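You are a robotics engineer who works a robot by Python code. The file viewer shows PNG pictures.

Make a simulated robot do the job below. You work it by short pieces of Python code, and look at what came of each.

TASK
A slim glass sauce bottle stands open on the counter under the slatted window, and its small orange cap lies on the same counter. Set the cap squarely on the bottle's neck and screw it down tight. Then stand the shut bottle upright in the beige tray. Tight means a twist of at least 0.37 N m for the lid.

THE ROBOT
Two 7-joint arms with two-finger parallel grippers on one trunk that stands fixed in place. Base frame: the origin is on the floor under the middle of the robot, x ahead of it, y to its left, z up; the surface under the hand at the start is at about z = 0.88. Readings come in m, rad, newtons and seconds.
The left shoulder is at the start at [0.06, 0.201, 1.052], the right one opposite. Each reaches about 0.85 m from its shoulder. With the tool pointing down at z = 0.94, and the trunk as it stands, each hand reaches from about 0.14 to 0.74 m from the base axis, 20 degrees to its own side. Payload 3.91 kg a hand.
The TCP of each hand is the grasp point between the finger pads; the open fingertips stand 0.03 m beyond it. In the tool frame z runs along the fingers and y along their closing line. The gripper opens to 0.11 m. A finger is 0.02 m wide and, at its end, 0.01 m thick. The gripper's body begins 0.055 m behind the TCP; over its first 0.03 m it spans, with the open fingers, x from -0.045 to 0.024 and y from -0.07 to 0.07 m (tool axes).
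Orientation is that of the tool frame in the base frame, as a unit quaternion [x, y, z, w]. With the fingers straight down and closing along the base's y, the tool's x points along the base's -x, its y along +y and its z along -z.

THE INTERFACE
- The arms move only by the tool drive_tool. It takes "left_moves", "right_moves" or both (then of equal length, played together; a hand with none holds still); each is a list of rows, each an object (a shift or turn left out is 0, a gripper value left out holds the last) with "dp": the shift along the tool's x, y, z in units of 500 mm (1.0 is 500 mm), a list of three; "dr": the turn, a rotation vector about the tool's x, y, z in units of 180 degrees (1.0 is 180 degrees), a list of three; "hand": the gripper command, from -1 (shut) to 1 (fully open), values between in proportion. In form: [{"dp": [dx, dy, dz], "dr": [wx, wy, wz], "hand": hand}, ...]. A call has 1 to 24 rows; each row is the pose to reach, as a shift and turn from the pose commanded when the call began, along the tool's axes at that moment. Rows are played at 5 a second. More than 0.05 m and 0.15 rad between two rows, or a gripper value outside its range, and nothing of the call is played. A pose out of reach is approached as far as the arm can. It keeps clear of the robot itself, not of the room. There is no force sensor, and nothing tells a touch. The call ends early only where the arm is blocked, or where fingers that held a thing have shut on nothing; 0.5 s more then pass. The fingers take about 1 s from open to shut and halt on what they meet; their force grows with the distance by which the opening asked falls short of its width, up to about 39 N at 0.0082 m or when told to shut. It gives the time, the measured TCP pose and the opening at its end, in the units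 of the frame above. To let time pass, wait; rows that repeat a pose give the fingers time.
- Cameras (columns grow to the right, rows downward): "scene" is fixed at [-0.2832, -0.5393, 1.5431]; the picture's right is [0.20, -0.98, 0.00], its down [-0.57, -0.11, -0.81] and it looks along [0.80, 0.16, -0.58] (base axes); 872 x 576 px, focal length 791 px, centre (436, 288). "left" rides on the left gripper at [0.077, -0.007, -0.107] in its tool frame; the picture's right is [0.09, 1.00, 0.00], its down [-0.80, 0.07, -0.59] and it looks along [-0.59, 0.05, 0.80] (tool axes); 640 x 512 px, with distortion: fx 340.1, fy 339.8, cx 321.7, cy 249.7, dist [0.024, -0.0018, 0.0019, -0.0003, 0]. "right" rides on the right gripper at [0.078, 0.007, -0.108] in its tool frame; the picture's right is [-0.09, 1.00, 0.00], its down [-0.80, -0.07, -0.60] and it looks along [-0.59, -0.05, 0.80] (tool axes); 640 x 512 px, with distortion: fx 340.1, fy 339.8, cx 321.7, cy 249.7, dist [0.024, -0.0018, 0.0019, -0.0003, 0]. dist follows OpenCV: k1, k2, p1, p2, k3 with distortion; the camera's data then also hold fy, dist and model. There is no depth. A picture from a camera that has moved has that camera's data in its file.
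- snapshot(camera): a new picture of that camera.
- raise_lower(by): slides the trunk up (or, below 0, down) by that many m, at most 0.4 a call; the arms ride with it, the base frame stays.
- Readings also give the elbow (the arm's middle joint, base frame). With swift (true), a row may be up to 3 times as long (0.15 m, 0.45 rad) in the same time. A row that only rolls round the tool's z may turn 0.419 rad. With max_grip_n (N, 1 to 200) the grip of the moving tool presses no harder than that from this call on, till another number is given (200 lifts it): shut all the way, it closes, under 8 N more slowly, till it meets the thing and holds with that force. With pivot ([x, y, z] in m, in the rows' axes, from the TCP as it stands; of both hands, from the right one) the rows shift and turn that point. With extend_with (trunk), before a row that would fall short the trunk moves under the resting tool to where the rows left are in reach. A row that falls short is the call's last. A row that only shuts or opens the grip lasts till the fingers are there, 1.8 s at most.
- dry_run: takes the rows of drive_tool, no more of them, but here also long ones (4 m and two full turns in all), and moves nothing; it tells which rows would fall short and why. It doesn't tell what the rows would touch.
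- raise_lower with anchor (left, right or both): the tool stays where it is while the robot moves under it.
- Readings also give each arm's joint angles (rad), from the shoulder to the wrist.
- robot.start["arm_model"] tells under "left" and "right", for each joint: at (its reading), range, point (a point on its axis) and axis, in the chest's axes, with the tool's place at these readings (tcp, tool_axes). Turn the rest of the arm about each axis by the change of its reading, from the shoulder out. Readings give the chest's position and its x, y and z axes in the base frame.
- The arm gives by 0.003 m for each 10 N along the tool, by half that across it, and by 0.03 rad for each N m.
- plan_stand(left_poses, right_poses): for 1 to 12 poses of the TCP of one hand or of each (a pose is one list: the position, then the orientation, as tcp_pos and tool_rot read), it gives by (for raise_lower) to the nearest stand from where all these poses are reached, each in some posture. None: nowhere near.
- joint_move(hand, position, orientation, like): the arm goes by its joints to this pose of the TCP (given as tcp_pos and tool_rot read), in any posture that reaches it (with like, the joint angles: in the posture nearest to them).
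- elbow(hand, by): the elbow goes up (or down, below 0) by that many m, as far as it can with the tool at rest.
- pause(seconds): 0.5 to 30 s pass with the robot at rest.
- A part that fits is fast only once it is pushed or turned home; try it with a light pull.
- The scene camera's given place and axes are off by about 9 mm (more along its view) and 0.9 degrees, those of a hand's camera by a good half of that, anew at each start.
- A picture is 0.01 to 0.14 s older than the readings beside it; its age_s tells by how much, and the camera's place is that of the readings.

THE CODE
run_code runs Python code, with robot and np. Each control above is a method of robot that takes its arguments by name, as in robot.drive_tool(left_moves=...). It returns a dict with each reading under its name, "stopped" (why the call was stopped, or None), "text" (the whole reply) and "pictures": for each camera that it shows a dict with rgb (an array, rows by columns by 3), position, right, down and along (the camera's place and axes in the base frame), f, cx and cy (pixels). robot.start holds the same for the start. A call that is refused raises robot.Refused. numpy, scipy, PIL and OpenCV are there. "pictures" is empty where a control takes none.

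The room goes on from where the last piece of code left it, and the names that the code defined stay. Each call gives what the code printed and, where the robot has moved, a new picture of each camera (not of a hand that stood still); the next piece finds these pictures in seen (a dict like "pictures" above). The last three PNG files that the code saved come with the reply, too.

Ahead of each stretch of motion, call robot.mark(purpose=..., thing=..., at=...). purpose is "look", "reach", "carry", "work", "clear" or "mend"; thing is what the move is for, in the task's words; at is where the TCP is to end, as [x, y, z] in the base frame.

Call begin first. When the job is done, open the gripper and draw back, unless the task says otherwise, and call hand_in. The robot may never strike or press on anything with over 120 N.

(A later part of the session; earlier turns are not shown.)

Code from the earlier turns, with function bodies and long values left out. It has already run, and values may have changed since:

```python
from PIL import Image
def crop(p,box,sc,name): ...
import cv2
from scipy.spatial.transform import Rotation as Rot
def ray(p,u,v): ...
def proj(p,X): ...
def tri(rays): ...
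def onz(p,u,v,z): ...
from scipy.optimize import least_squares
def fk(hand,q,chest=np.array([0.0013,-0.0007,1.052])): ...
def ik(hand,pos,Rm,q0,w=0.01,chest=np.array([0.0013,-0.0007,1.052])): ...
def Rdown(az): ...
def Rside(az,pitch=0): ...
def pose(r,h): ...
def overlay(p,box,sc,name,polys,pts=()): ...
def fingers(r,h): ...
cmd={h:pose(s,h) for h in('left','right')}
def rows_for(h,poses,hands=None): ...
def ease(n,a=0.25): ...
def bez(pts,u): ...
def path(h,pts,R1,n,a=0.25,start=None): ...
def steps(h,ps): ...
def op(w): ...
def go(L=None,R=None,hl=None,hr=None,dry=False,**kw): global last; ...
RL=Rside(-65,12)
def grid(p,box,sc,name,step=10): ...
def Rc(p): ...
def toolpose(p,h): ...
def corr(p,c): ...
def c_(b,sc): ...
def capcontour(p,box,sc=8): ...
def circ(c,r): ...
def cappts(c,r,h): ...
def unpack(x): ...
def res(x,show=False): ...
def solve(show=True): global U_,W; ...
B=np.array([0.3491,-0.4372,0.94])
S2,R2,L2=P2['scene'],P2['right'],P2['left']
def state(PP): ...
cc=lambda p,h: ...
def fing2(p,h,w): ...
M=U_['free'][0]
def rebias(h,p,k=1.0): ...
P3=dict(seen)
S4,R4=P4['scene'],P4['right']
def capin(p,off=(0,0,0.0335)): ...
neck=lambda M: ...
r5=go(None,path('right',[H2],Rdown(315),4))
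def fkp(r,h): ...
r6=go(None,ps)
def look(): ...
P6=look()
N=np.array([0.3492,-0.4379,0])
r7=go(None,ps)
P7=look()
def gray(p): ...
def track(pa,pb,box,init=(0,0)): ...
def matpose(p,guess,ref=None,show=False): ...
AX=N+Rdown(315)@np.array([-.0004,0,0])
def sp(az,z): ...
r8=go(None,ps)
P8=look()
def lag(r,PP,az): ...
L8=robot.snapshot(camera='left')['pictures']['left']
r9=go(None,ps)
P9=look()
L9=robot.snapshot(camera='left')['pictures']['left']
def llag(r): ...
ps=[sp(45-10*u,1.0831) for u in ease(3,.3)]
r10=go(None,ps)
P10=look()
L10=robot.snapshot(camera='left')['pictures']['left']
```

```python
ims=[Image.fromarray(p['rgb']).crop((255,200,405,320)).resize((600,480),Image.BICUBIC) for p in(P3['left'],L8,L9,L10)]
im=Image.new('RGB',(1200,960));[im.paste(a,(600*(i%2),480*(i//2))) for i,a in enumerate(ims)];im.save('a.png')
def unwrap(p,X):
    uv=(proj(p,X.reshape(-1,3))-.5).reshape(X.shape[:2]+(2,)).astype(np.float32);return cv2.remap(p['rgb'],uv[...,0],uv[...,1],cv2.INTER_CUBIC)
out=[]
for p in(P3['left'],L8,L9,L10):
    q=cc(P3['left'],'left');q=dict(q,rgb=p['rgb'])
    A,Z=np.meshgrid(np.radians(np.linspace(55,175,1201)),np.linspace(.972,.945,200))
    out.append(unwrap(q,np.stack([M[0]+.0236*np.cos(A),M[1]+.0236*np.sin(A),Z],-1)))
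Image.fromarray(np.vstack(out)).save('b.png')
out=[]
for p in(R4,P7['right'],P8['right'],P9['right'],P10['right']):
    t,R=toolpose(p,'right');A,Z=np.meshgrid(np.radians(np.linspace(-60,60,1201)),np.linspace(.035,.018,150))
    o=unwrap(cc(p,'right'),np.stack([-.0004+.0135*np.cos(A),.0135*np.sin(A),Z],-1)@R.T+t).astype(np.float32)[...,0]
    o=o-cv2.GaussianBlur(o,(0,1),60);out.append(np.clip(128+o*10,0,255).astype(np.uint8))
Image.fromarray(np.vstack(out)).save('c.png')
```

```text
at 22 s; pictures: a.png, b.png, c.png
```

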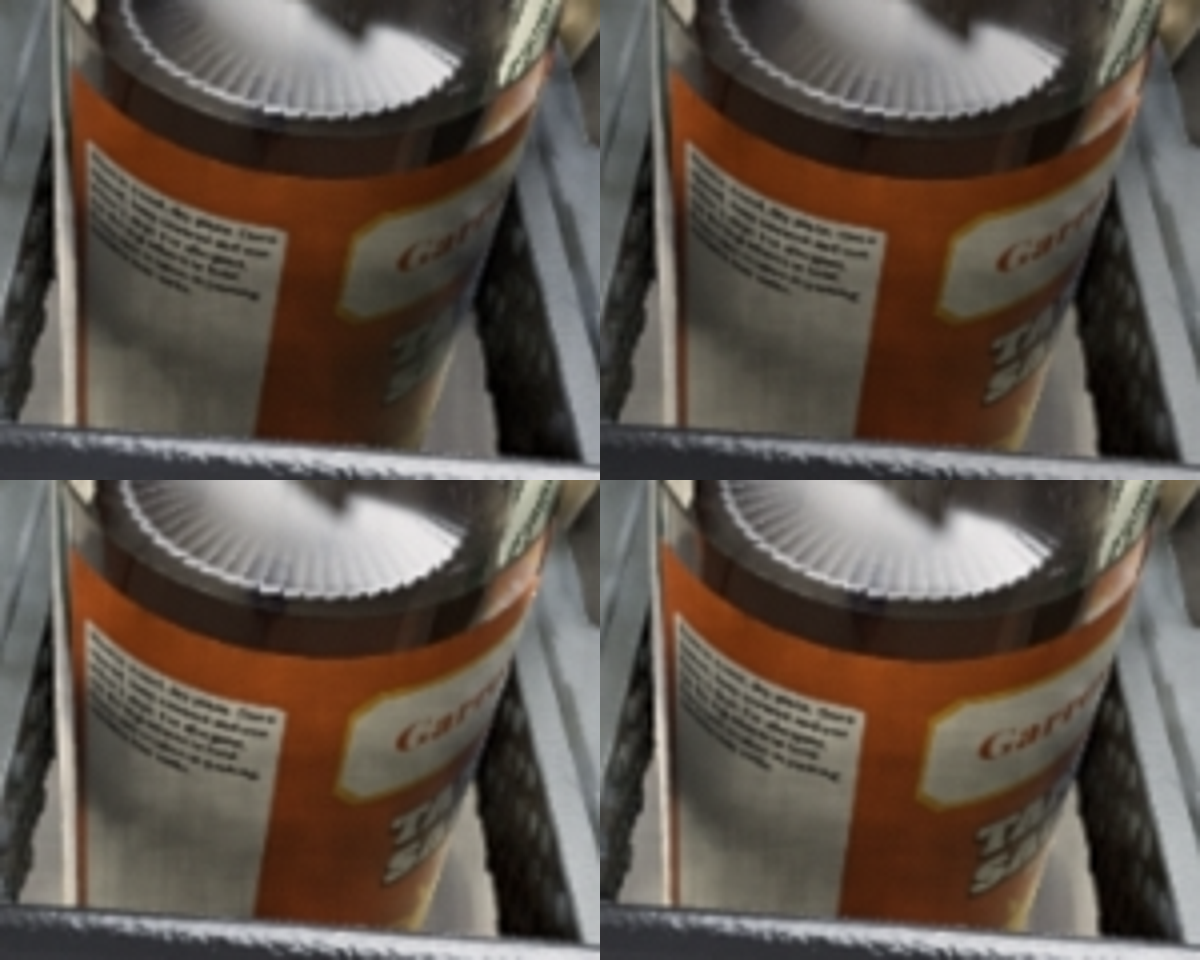

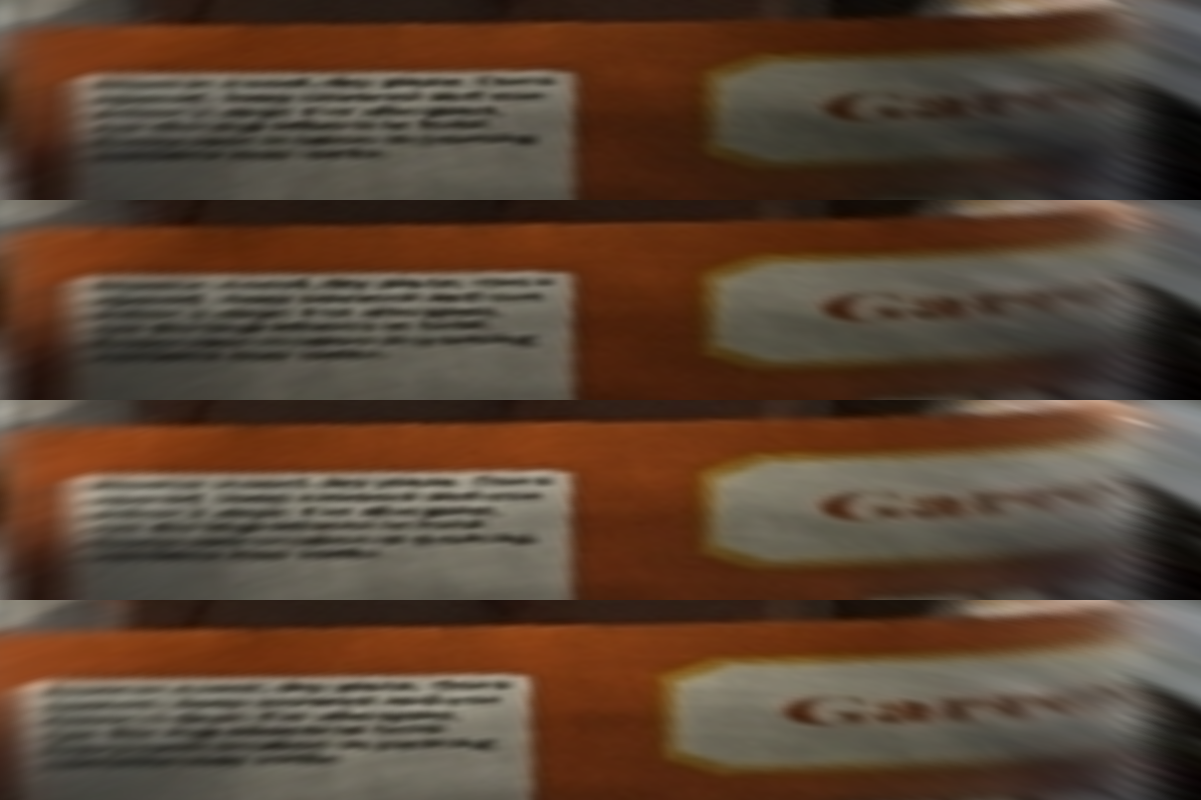

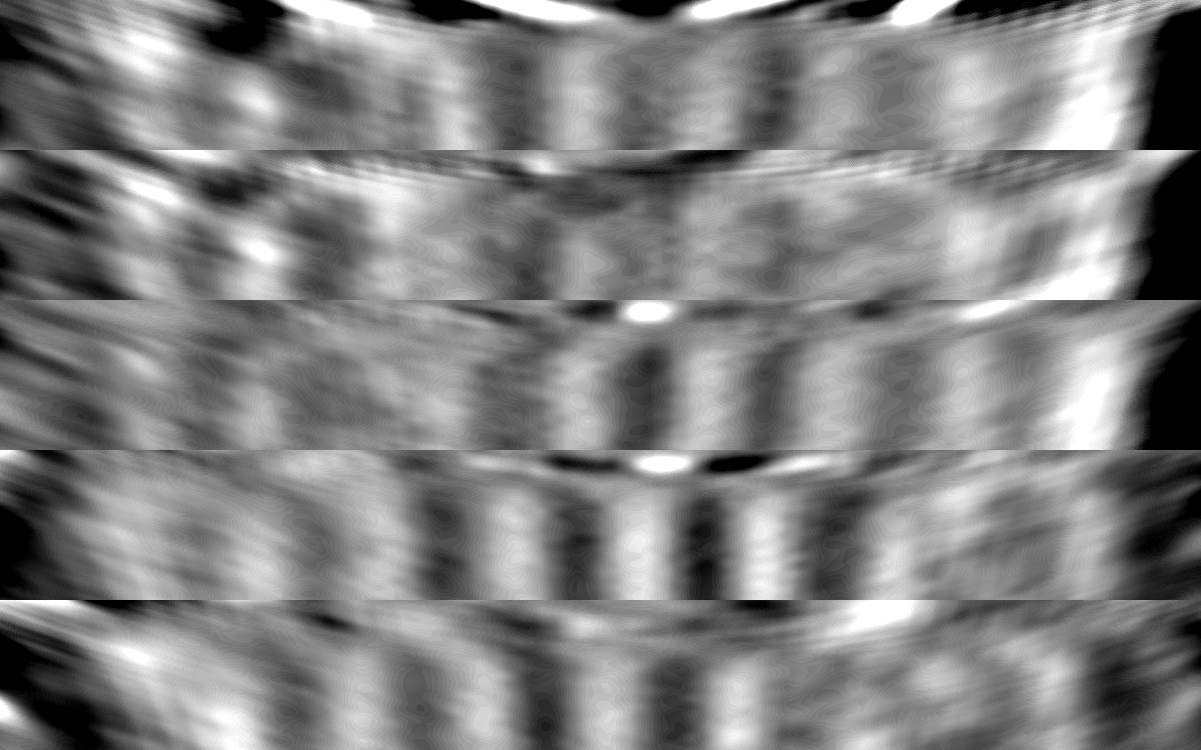

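```python
ref=cc(P3['left'],'left');g0=gray(ref).astype(np.uint8)
mask=np.zeros((512,640),np.uint8);cv2.fillPoly(mask,[np.array([(445,160),(639,180),(639,330),(480,310),(470,240),(440,215)]),np.array([(415,70),(520,80),(520,140),(450,125)])],255)
c0=cv2.goodFeaturesToTrack(g0,60,.05,4,mask=mask);X=np.array([onz(ref,*(c+.5),.8816) for c in c0[:,0]])
for n,p in(('8',L8),('9',L9),('10',L10)):
    g=gray(p);g=np.clip(g*g0[mask>0].mean()/g[mask>0].mean(),0,255).astype(np.uint8)
    c1,st,_=cv2.calcOpticalFlowPyrLK(g0,g,c0,None,winSize=(15,15),maxLevel=2)
    r=least_squares(lambda x:(proj(corr(ref,x),X)-c1[:,0]-.5).ravel(),np.zeros(6),loss='soft_l1',f_scale=.2)
    q=corr(ref,r.x);print(n,Rot.from_matrix(Rc(q)@Rc(ref).T).as_rotvec(),toolpose(q,'left')[0]-toolpose(ref,'left')[0],np.sqrt(np.mean(r.fun**2)))
for r in(r7,r8,r9,r10):print(r['right_joint angles'],r['left_joint angles'])
```

```text
8 [0.0003 0.0051 0.0001] [0.0002 0.0002 0.    ] 0.20322365097769876
9 [-0.001   0.0043 -0.021 ] [ 0.      0.0001 -0.0001] 0.16162012644453008
10 [ 0.0007  0.0009 -0.0188] [-0.      0.0001  0.0004] 0.17547634712678858
[0.908, 0.031, 0.478, 1.648, -0.347, 1.325, -2.728] [-0.428, 1.84, 1.173, 1.375, 0.106, -0.735, 1.492]
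[0.77, 0.035, 0.333, 1.648, -0.337, 1.325, 0.237] [-0.428, 1.84, 1.173, 1.374, 0.106, -0.733, 1.491]
[0.695, 0.035, 0.257, 1.651, -0.337, 1.319, 1.963] [-0.421, 1.836, 1.169, 1.375, 0.108, -0.707, 1.487]
[0.688, 0.037, 0.25, 1.649, -0.339, 1.321, 2.142] [-0.422, 1.836, 1.169, 1.374, 0.106, -0.71, 1.487]
at 22 s; pictures: none, as the robot has not moved
```

```python
end=B-0.13*RL[:,2]+[0,0,.015]
pl=[cmd['left']]+path('left',[B-0.06*RL[:,2],end],RL,7)
robot.mark(purpose='clear',thing='sauce bottle',at=end.tolist())
r11=go(pl,None,hl=[op(.09)]*8);P11=look();lag(r11,P11,35)
ref=cc(P10['right'],'right');g0=gray(ref).astype(np.uint8)
mask=np.zeros((512,640),np.uint8);mask[100:305,420:640]=255
c0=cv2.goodFeaturesToTrack(g0,40,.05,4,mask=mask);X=np.array([onz(ref,*(c+.5),.885) for c in c0[:,0]])
g=gray(P11['right']);g=np.clip(g*g0[mask>0].mean()/g[mask>0].mean(),0,255).astype(np.uint8)
c1,st,_=cv2.calcOpticalFlowPyrLK(g0,g,c0,None,winSize=(15,15),maxLevel=2)
r=least_squares(lambda x:np.r_[(proj(corr(ref,x),X)-c1[:,0]-.5).ravel(),x[:3]*50],np.zeros(6),loss='soft_l1',f_scale=.2)
print('spring back',Rot.from_matrix(Rc(corr(ref,r.x))@Rc(ref).T).as_rotvec())
Sx,Rx,Lx=W['S'],W['R0'],cc(L2,'left')
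for rs in([ray(Sx,550,328),ray(Rx,288,261),ray(Lx,168,108)],[ray(Sx,656,345),ray(Lx,270,65)],[ray(Sx,643,458),ray(Rx,164,129),ray(Lx,446,128)],[ray(Sx,517,432),ray(Rx,282,129)]):print(tri(rs))
```

```text
time: 24.3
left_tcp_pos: [0.2949, -0.3209, 0.9821]
left_tool_rot: [0.657, -0.415, 0.53, 0.338]
left_opening: 0.0903
left_joint angles: [-0.22, 1.698, 1.178, 1.929, 0.162, -1.054, 1.492]
left_elbow: [0.3888, 0.1156, 1.0373]
right_tcp_pos: [0.3519, -0.4372, 1.0823]
right_tool_rot: [0.954, 0.299, -0.001, -0.002]
right_opening: 0.0265
right_joint angles: [0.688, 0.038, 0.248, 1.648, -0.337, 1.319, 2.155]
right_elbow: [0.0709, -0.3246, 1.3636]
left joints allow a turn about the tool's z of: [4.887, -1.92]
trunk travel left (down, up): [-0.496, 0.094]
chest position: [0.0023, -0.0003, 1.0514]
chest axes: [[1.0, 0.0, -0.0013], [0.0, 1.0, 0.0011], [0.0013, -0.0011, 1.0]]
stopped None []
left err [-0.0005  0.0011  0.0001] [-0.0008  0.0043  0.0043]
az 35 lag [-0.0034 -0.0027 -0.0013] -0.0025
spring back [ 0.0077  0.0251 -0.0433]
(array([ 0.531 , -0.5331,  0.91  ]), [np.float64(0.0013167033108743976), np.float64(0.002288934099518098), np.float64(0.0010810128820549856)])
(array([ 0.5212, -0.6669,  0.9088]), [np.float64(0.0014822425860002734), np.float64(0.0014822425860004445)])
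(array([ 0.329 , -0.6466,  0.909 ]), [np.float64(0.0011796146837312084), np.float64(0.0019132675136092894), np.float64(0.0010742330037174198)])
(array([ 0.3392, -0.5112,  0.9102]), [np.float64(0.0016671597007203323), np.float64(0.0016671597007204579)])
at 24 s; pictures: scene, left, a.png
```

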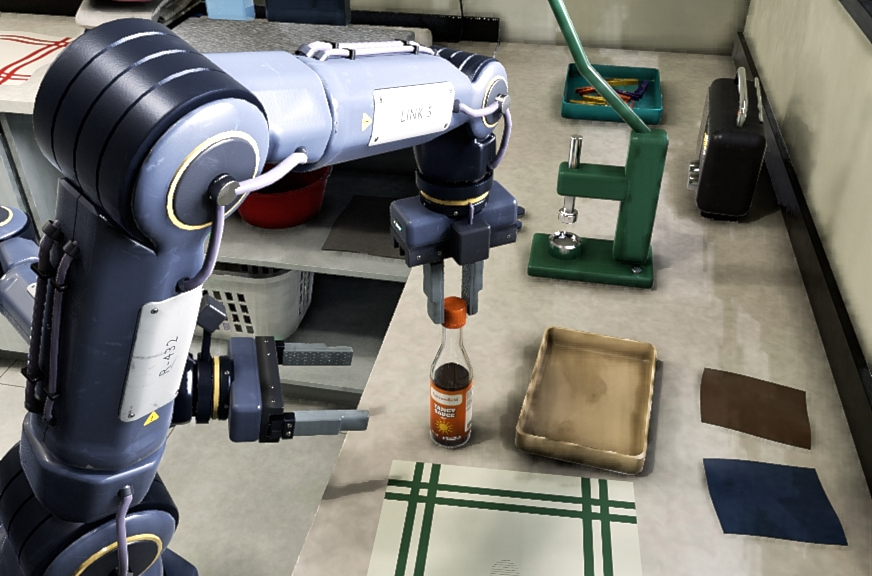

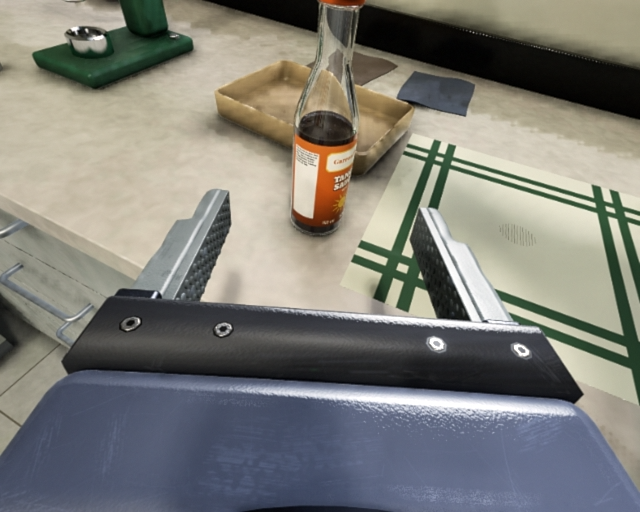

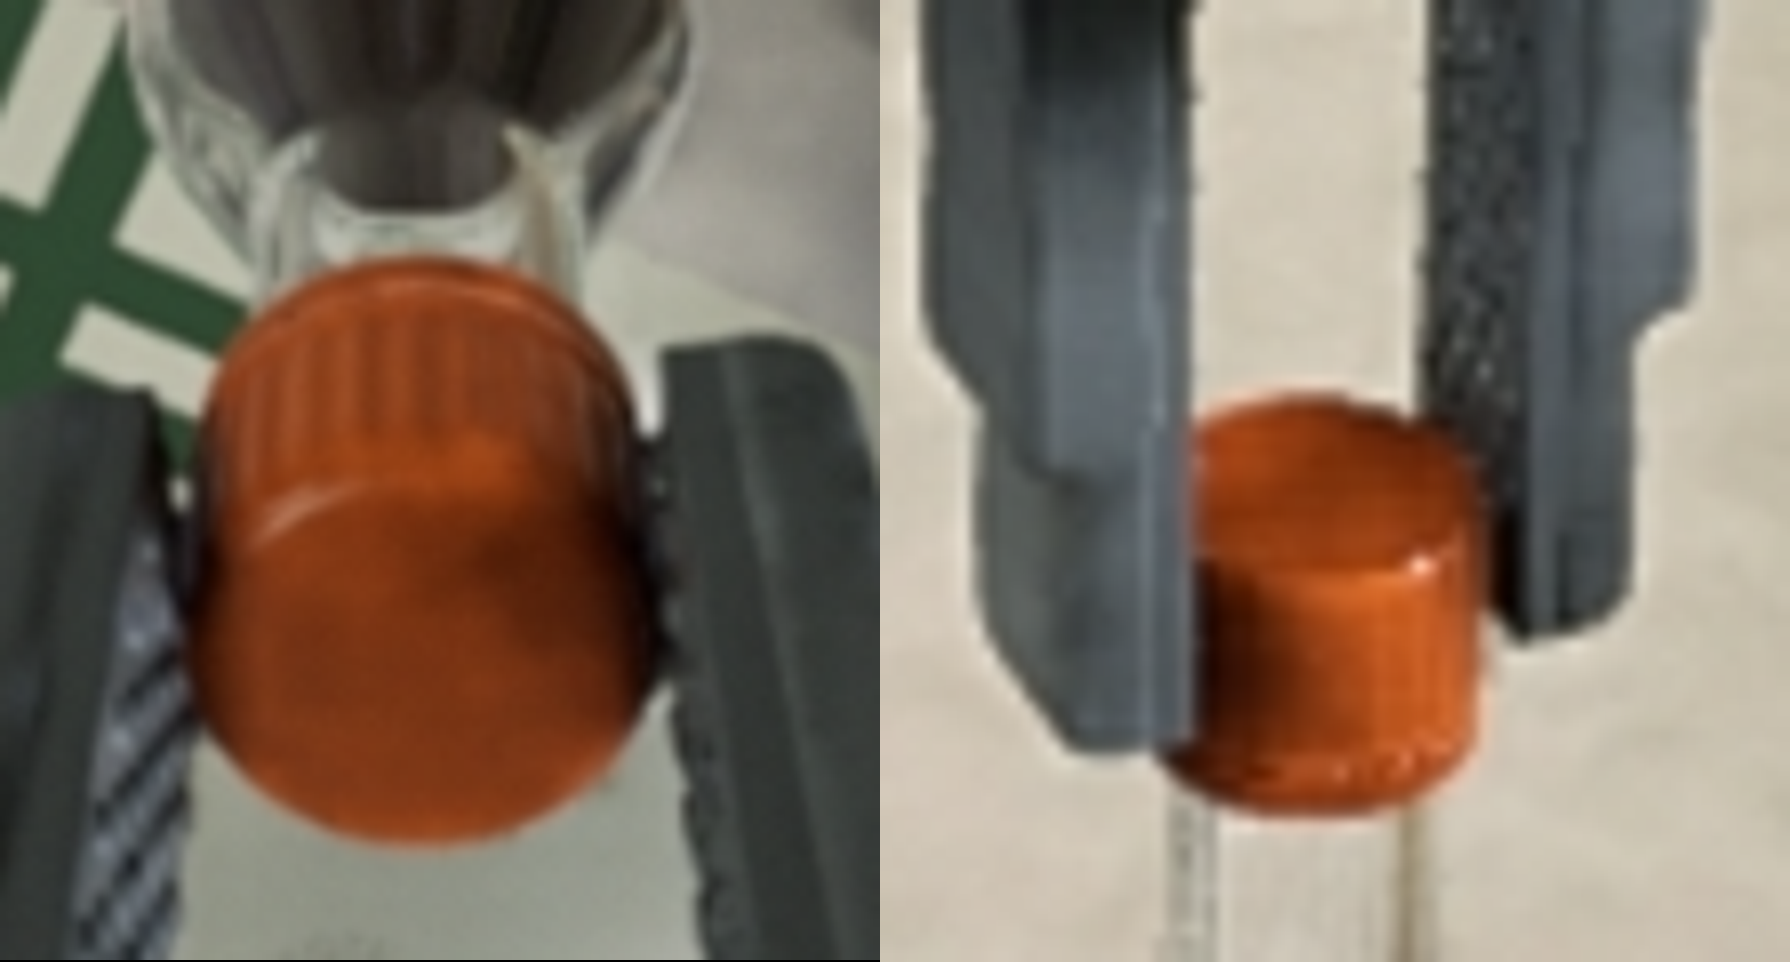

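```python
t0=cmd['right'][0];T=np.array([0.428,-0.589,1.0865])
pr=path('right',[t0+[0,0,.085],(t0+T)/2+[0,0,.07],T+[0,0,.09],T+[0,0,.025],T],Rdown(35),16,.3)
print(np.array([p-[0,0,1.0845-.881] for p,_ in pr]));go(None,pr,dry=True)
clear=min(p[2]-1.0845+.881 for p,_ in pr if -0.555<p[1]<-0.48);print(clear);assert clear>0.927
robot.mark(purpose='carry',thing='shut sauce bottle',at=T.tolist())
r12=go(None,pr);print(fkp(r12,'right')[0])
S12=robot.snapshot(camera='scene')['pictures']['scene'];R12=robot.snapshot(camera='right')['pictures']['right'];print(toolpose(R12,'right')[0])
overlay(cc(S12,'scene'),(510,250,670,480),5,'a.png',[circ([T[0],T[1],z],.0236) for z in(.884,)]+[circ([T[0],T[1],1.0475+.003],.0135)])
```

```text
[[ 0.3493 -0.4375  0.8835]
 [ 0.3498 -0.4384  0.8941]
 [ 0.3518 -0.4422  0.909 ]
 [ 0.3567 -0.4517  0.9249]
 [ 0.3656 -0.4689  0.9386]
 [ 0.3771 -0.4911  0.947 ]
 [ 0.3893 -0.5145  0.9503]
 [ 0.4009 -0.5369  0.949 ]
 [ 0.411  -0.5563  0.9435]
 [ 0.4188 -0.5714  0.934 ]
 [ 0.4242 -0.5816  0.921 ]
 [ 0.4269 -0.5869  0.9068]
 [ 0.4278 -0.5886  0.8956]
 [ 0.428  -0.589   0.8881]
 [ 0.428  -0.589   0.8842]
 [ 0.428  -0.589   0.883 ]]
[(np.float64(0.026616695115506968), 0.0)]
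every row is in reach
0.9470404925514417
time: 27.9
left_tcp_pos: [0.295, -0.3214, 0.982]
left_tool_rot: [0.657, -0.415, 0.531, 0.338]
left_opening: 0.0903
left_joint angles: [-0.22, 1.7, 1.176, 1.929, 0.159, -1.056, 1.492]
left_elbow: [0.3881, 0.1176, 1.0381]
right_tcp_pos: [0.4292, -0.5895, 1.0855]
right_tool_rot: [0.954, 0.3, -0.001, -0.001]
right_opening: 0.0265
right_joint angles: [0.763, 0.485, 0.211, 0.902, -0.389, 1.56, 1.911]
right_elbow: [0.1741, -0.4057, 1.2956]
right joints allow a turn about the tool's z of: [1.222, -5.061]
trunk travel left (down, up): [-0.496, 0.094]
chest position: [0.0018, -0.0023, 1.0517]
chest axes: [[1.0, 0.0, -0.0017], [0.0, 1.0, 0.0017], [0.0017, -0.0017, 1.0]]
stopped None []
right err [ 0.0012 -0.0005 -0.001 ] [ 0.0013  0.0025 -0.0015]
[ 0.4282 -0.5895  1.0869]
[ 0.4287 -0.5913  1.0859]
at 28 s; pictures: scene, right, a.png
```

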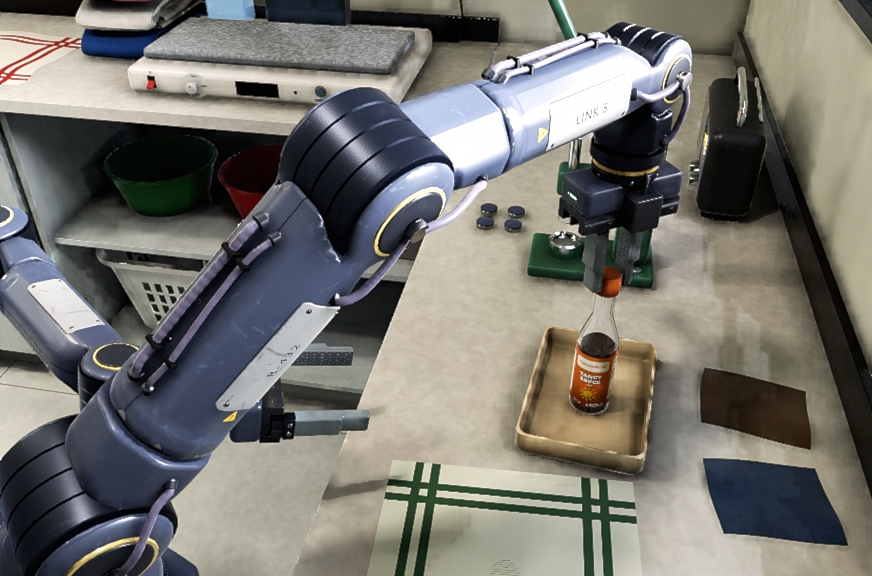

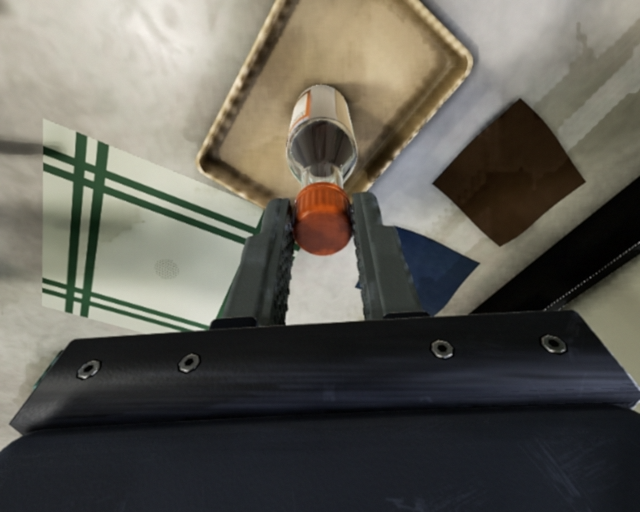

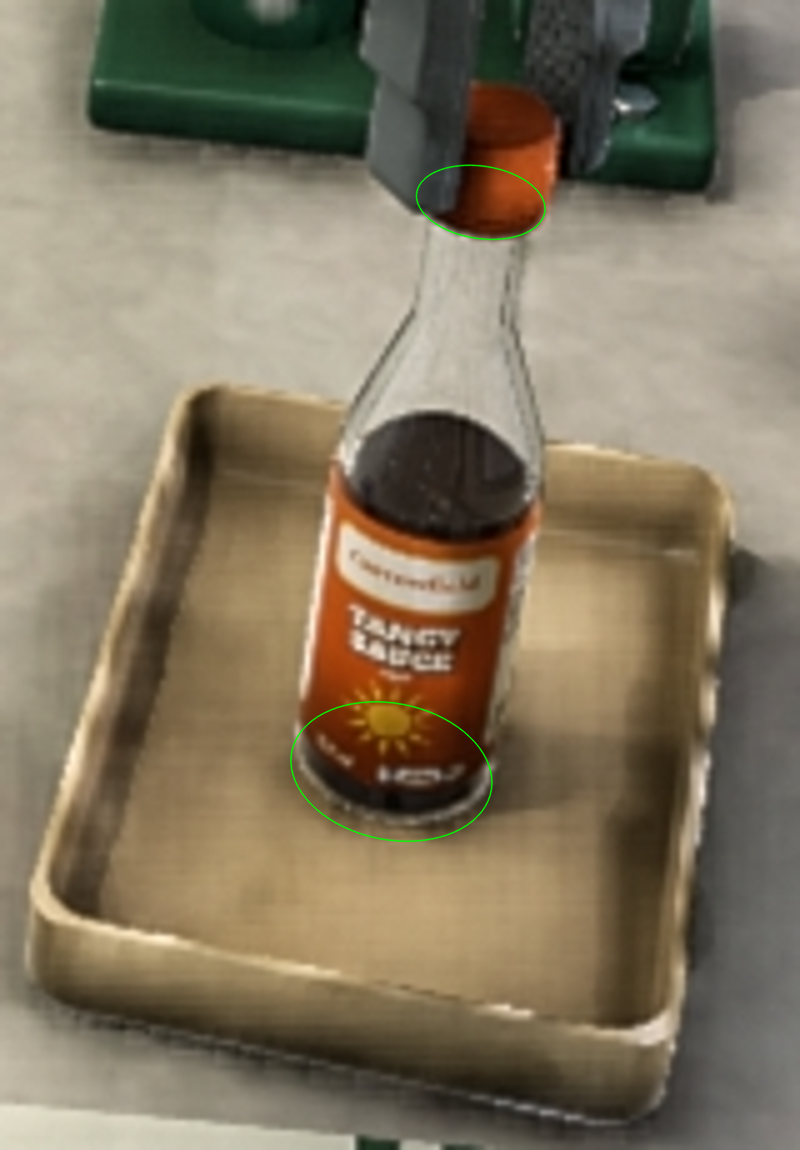

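```python
end=T+[-.04,.04,.11]
pr=[cmd['right']]+path('right',[T+[0,0,.08],end],Rdown(35),7)
robot.mark(purpose='clear',thing='shut sauce bottle',at=end.tolist())
r13=go(None,pr,hr=[op(.09)]*8)
S13=robot.snapshot(camera='scene')['pictures']['scene'];crop(S13,(510,250,670,480),5,'a.png')
L13=robot.snapshot(camera='left')['pictures']['left'];crop(L13,(180,0,460,200),4,'b.png')
```

```text
time: 30.7
left_tcp_pos: [0.2955, -0.3211, 0.9823]
left_tool_rot: [0.657, -0.416, 0.53, 0.338]
left_opening: 0.0903
left_joint angles: [-0.22, 1.7, 1.176, 1.927, 0.159, -1.054, 1.492]
left_elbow: [0.3881, 0.1176, 1.0381]
right_tcp_pos: [0.3894, -0.5499, 1.1949]
right_tool_rot: [0.954, 0.3, 0.0, 0.0]
right_opening: 0.0897
right_joint angles: [0.681, 0.305, 0.199, 0.864, -0.375, 1.787, 1.918]
right_elbow: [0.1387, -0.3733, 1.3307]
right joints allow a turn about the tool's z of: [1.047, -5.061]
trunk travel left (down, up): [-0.496, 0.094]
chest position: [0.0017, -0.0022, 1.0516]
chest axes: [[1.0, 0.0, -0.0017], [0.0, 1.0, 0.0016], [0.0017, -0.0016, 1.0]]
stopped None []
right err [ 0.0014 -0.0009 -0.0016] [ 0.      0.     -0.0015]
at 31 s; pictures: scene, right, a.png, b.png
```

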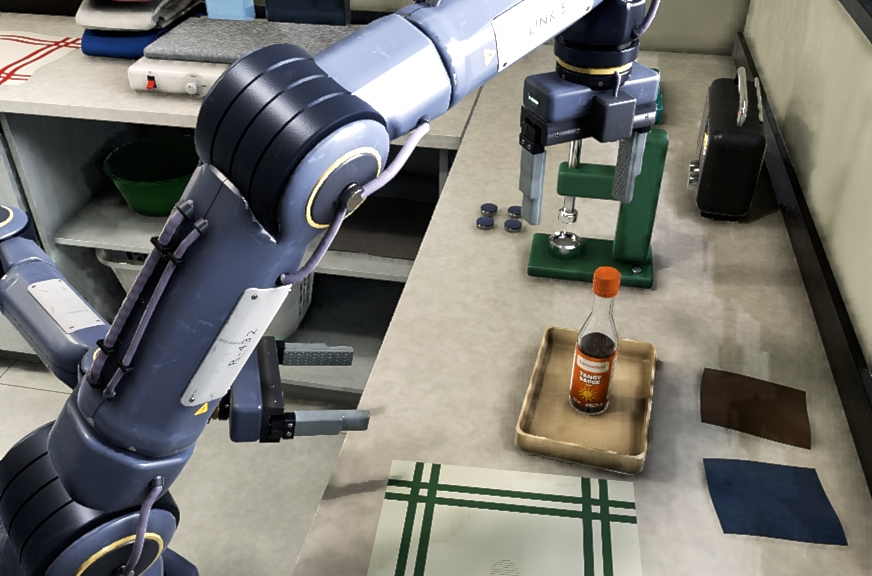

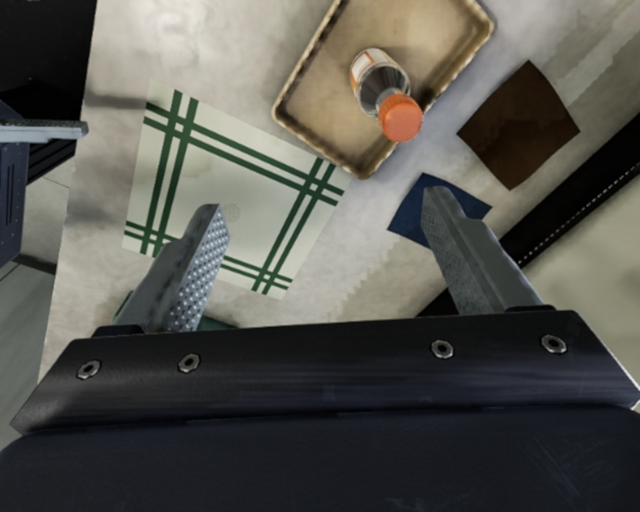

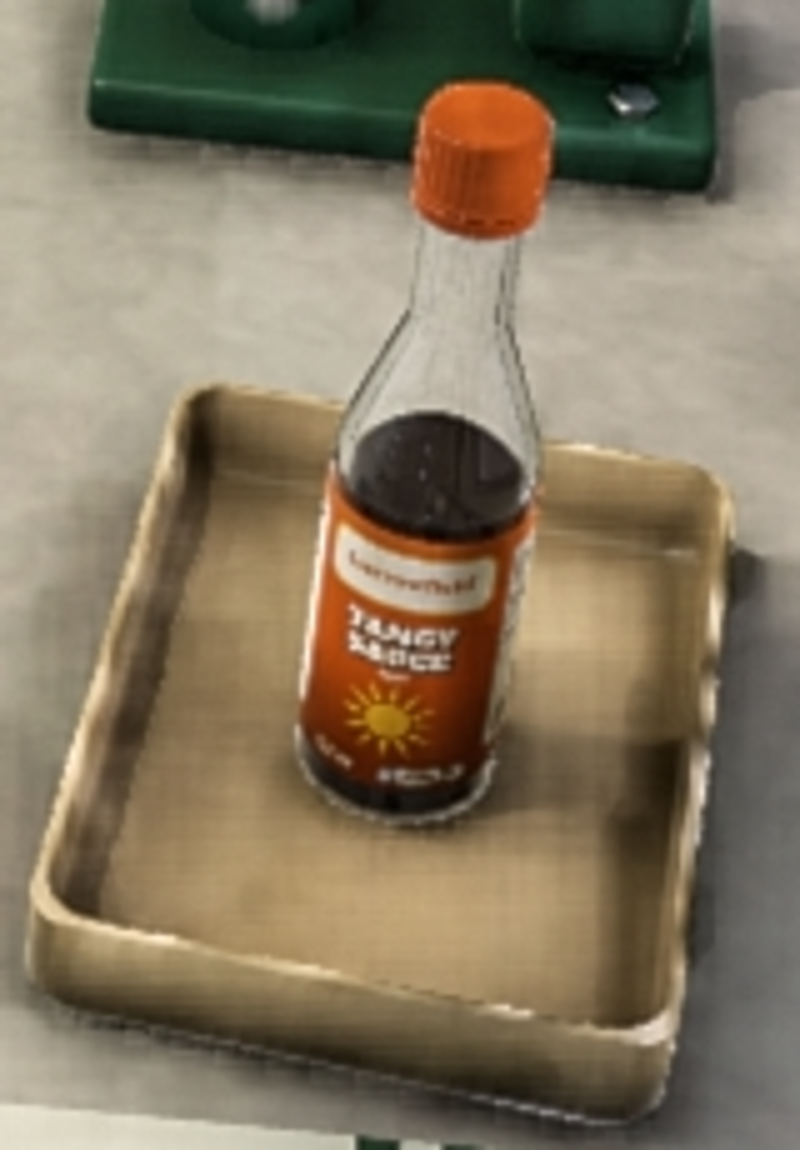

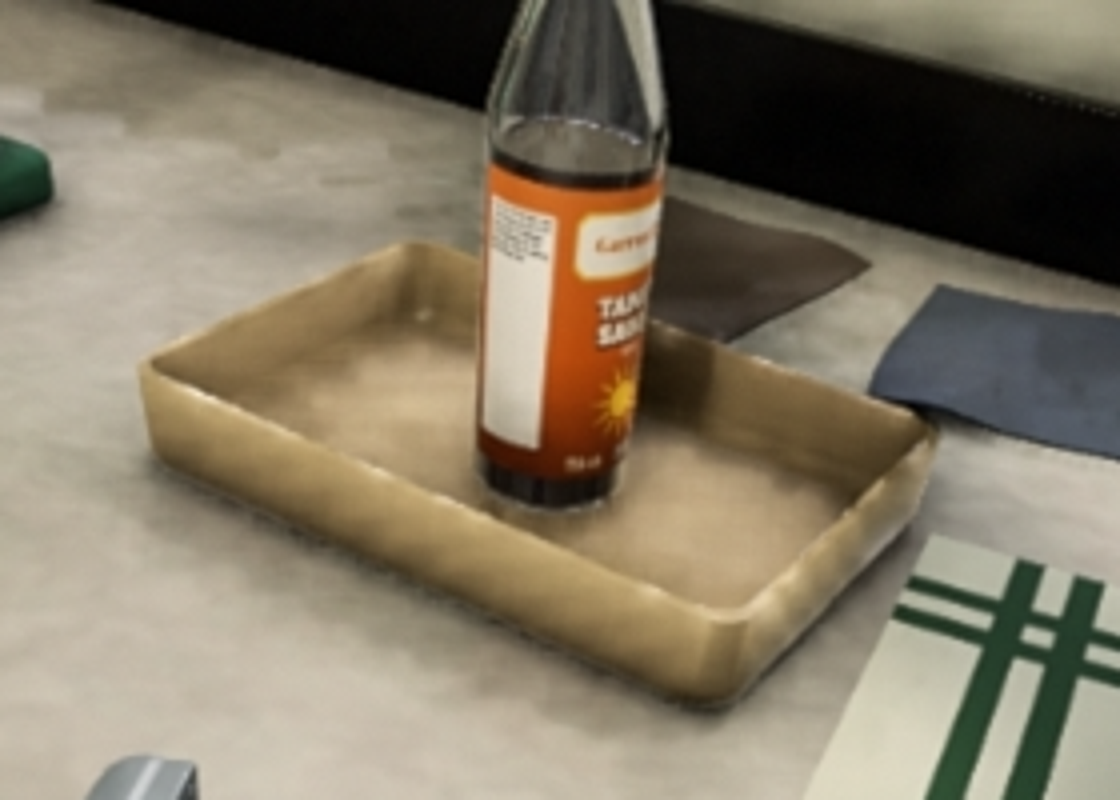

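Request:
hand_in()

```text
Handed in.
```

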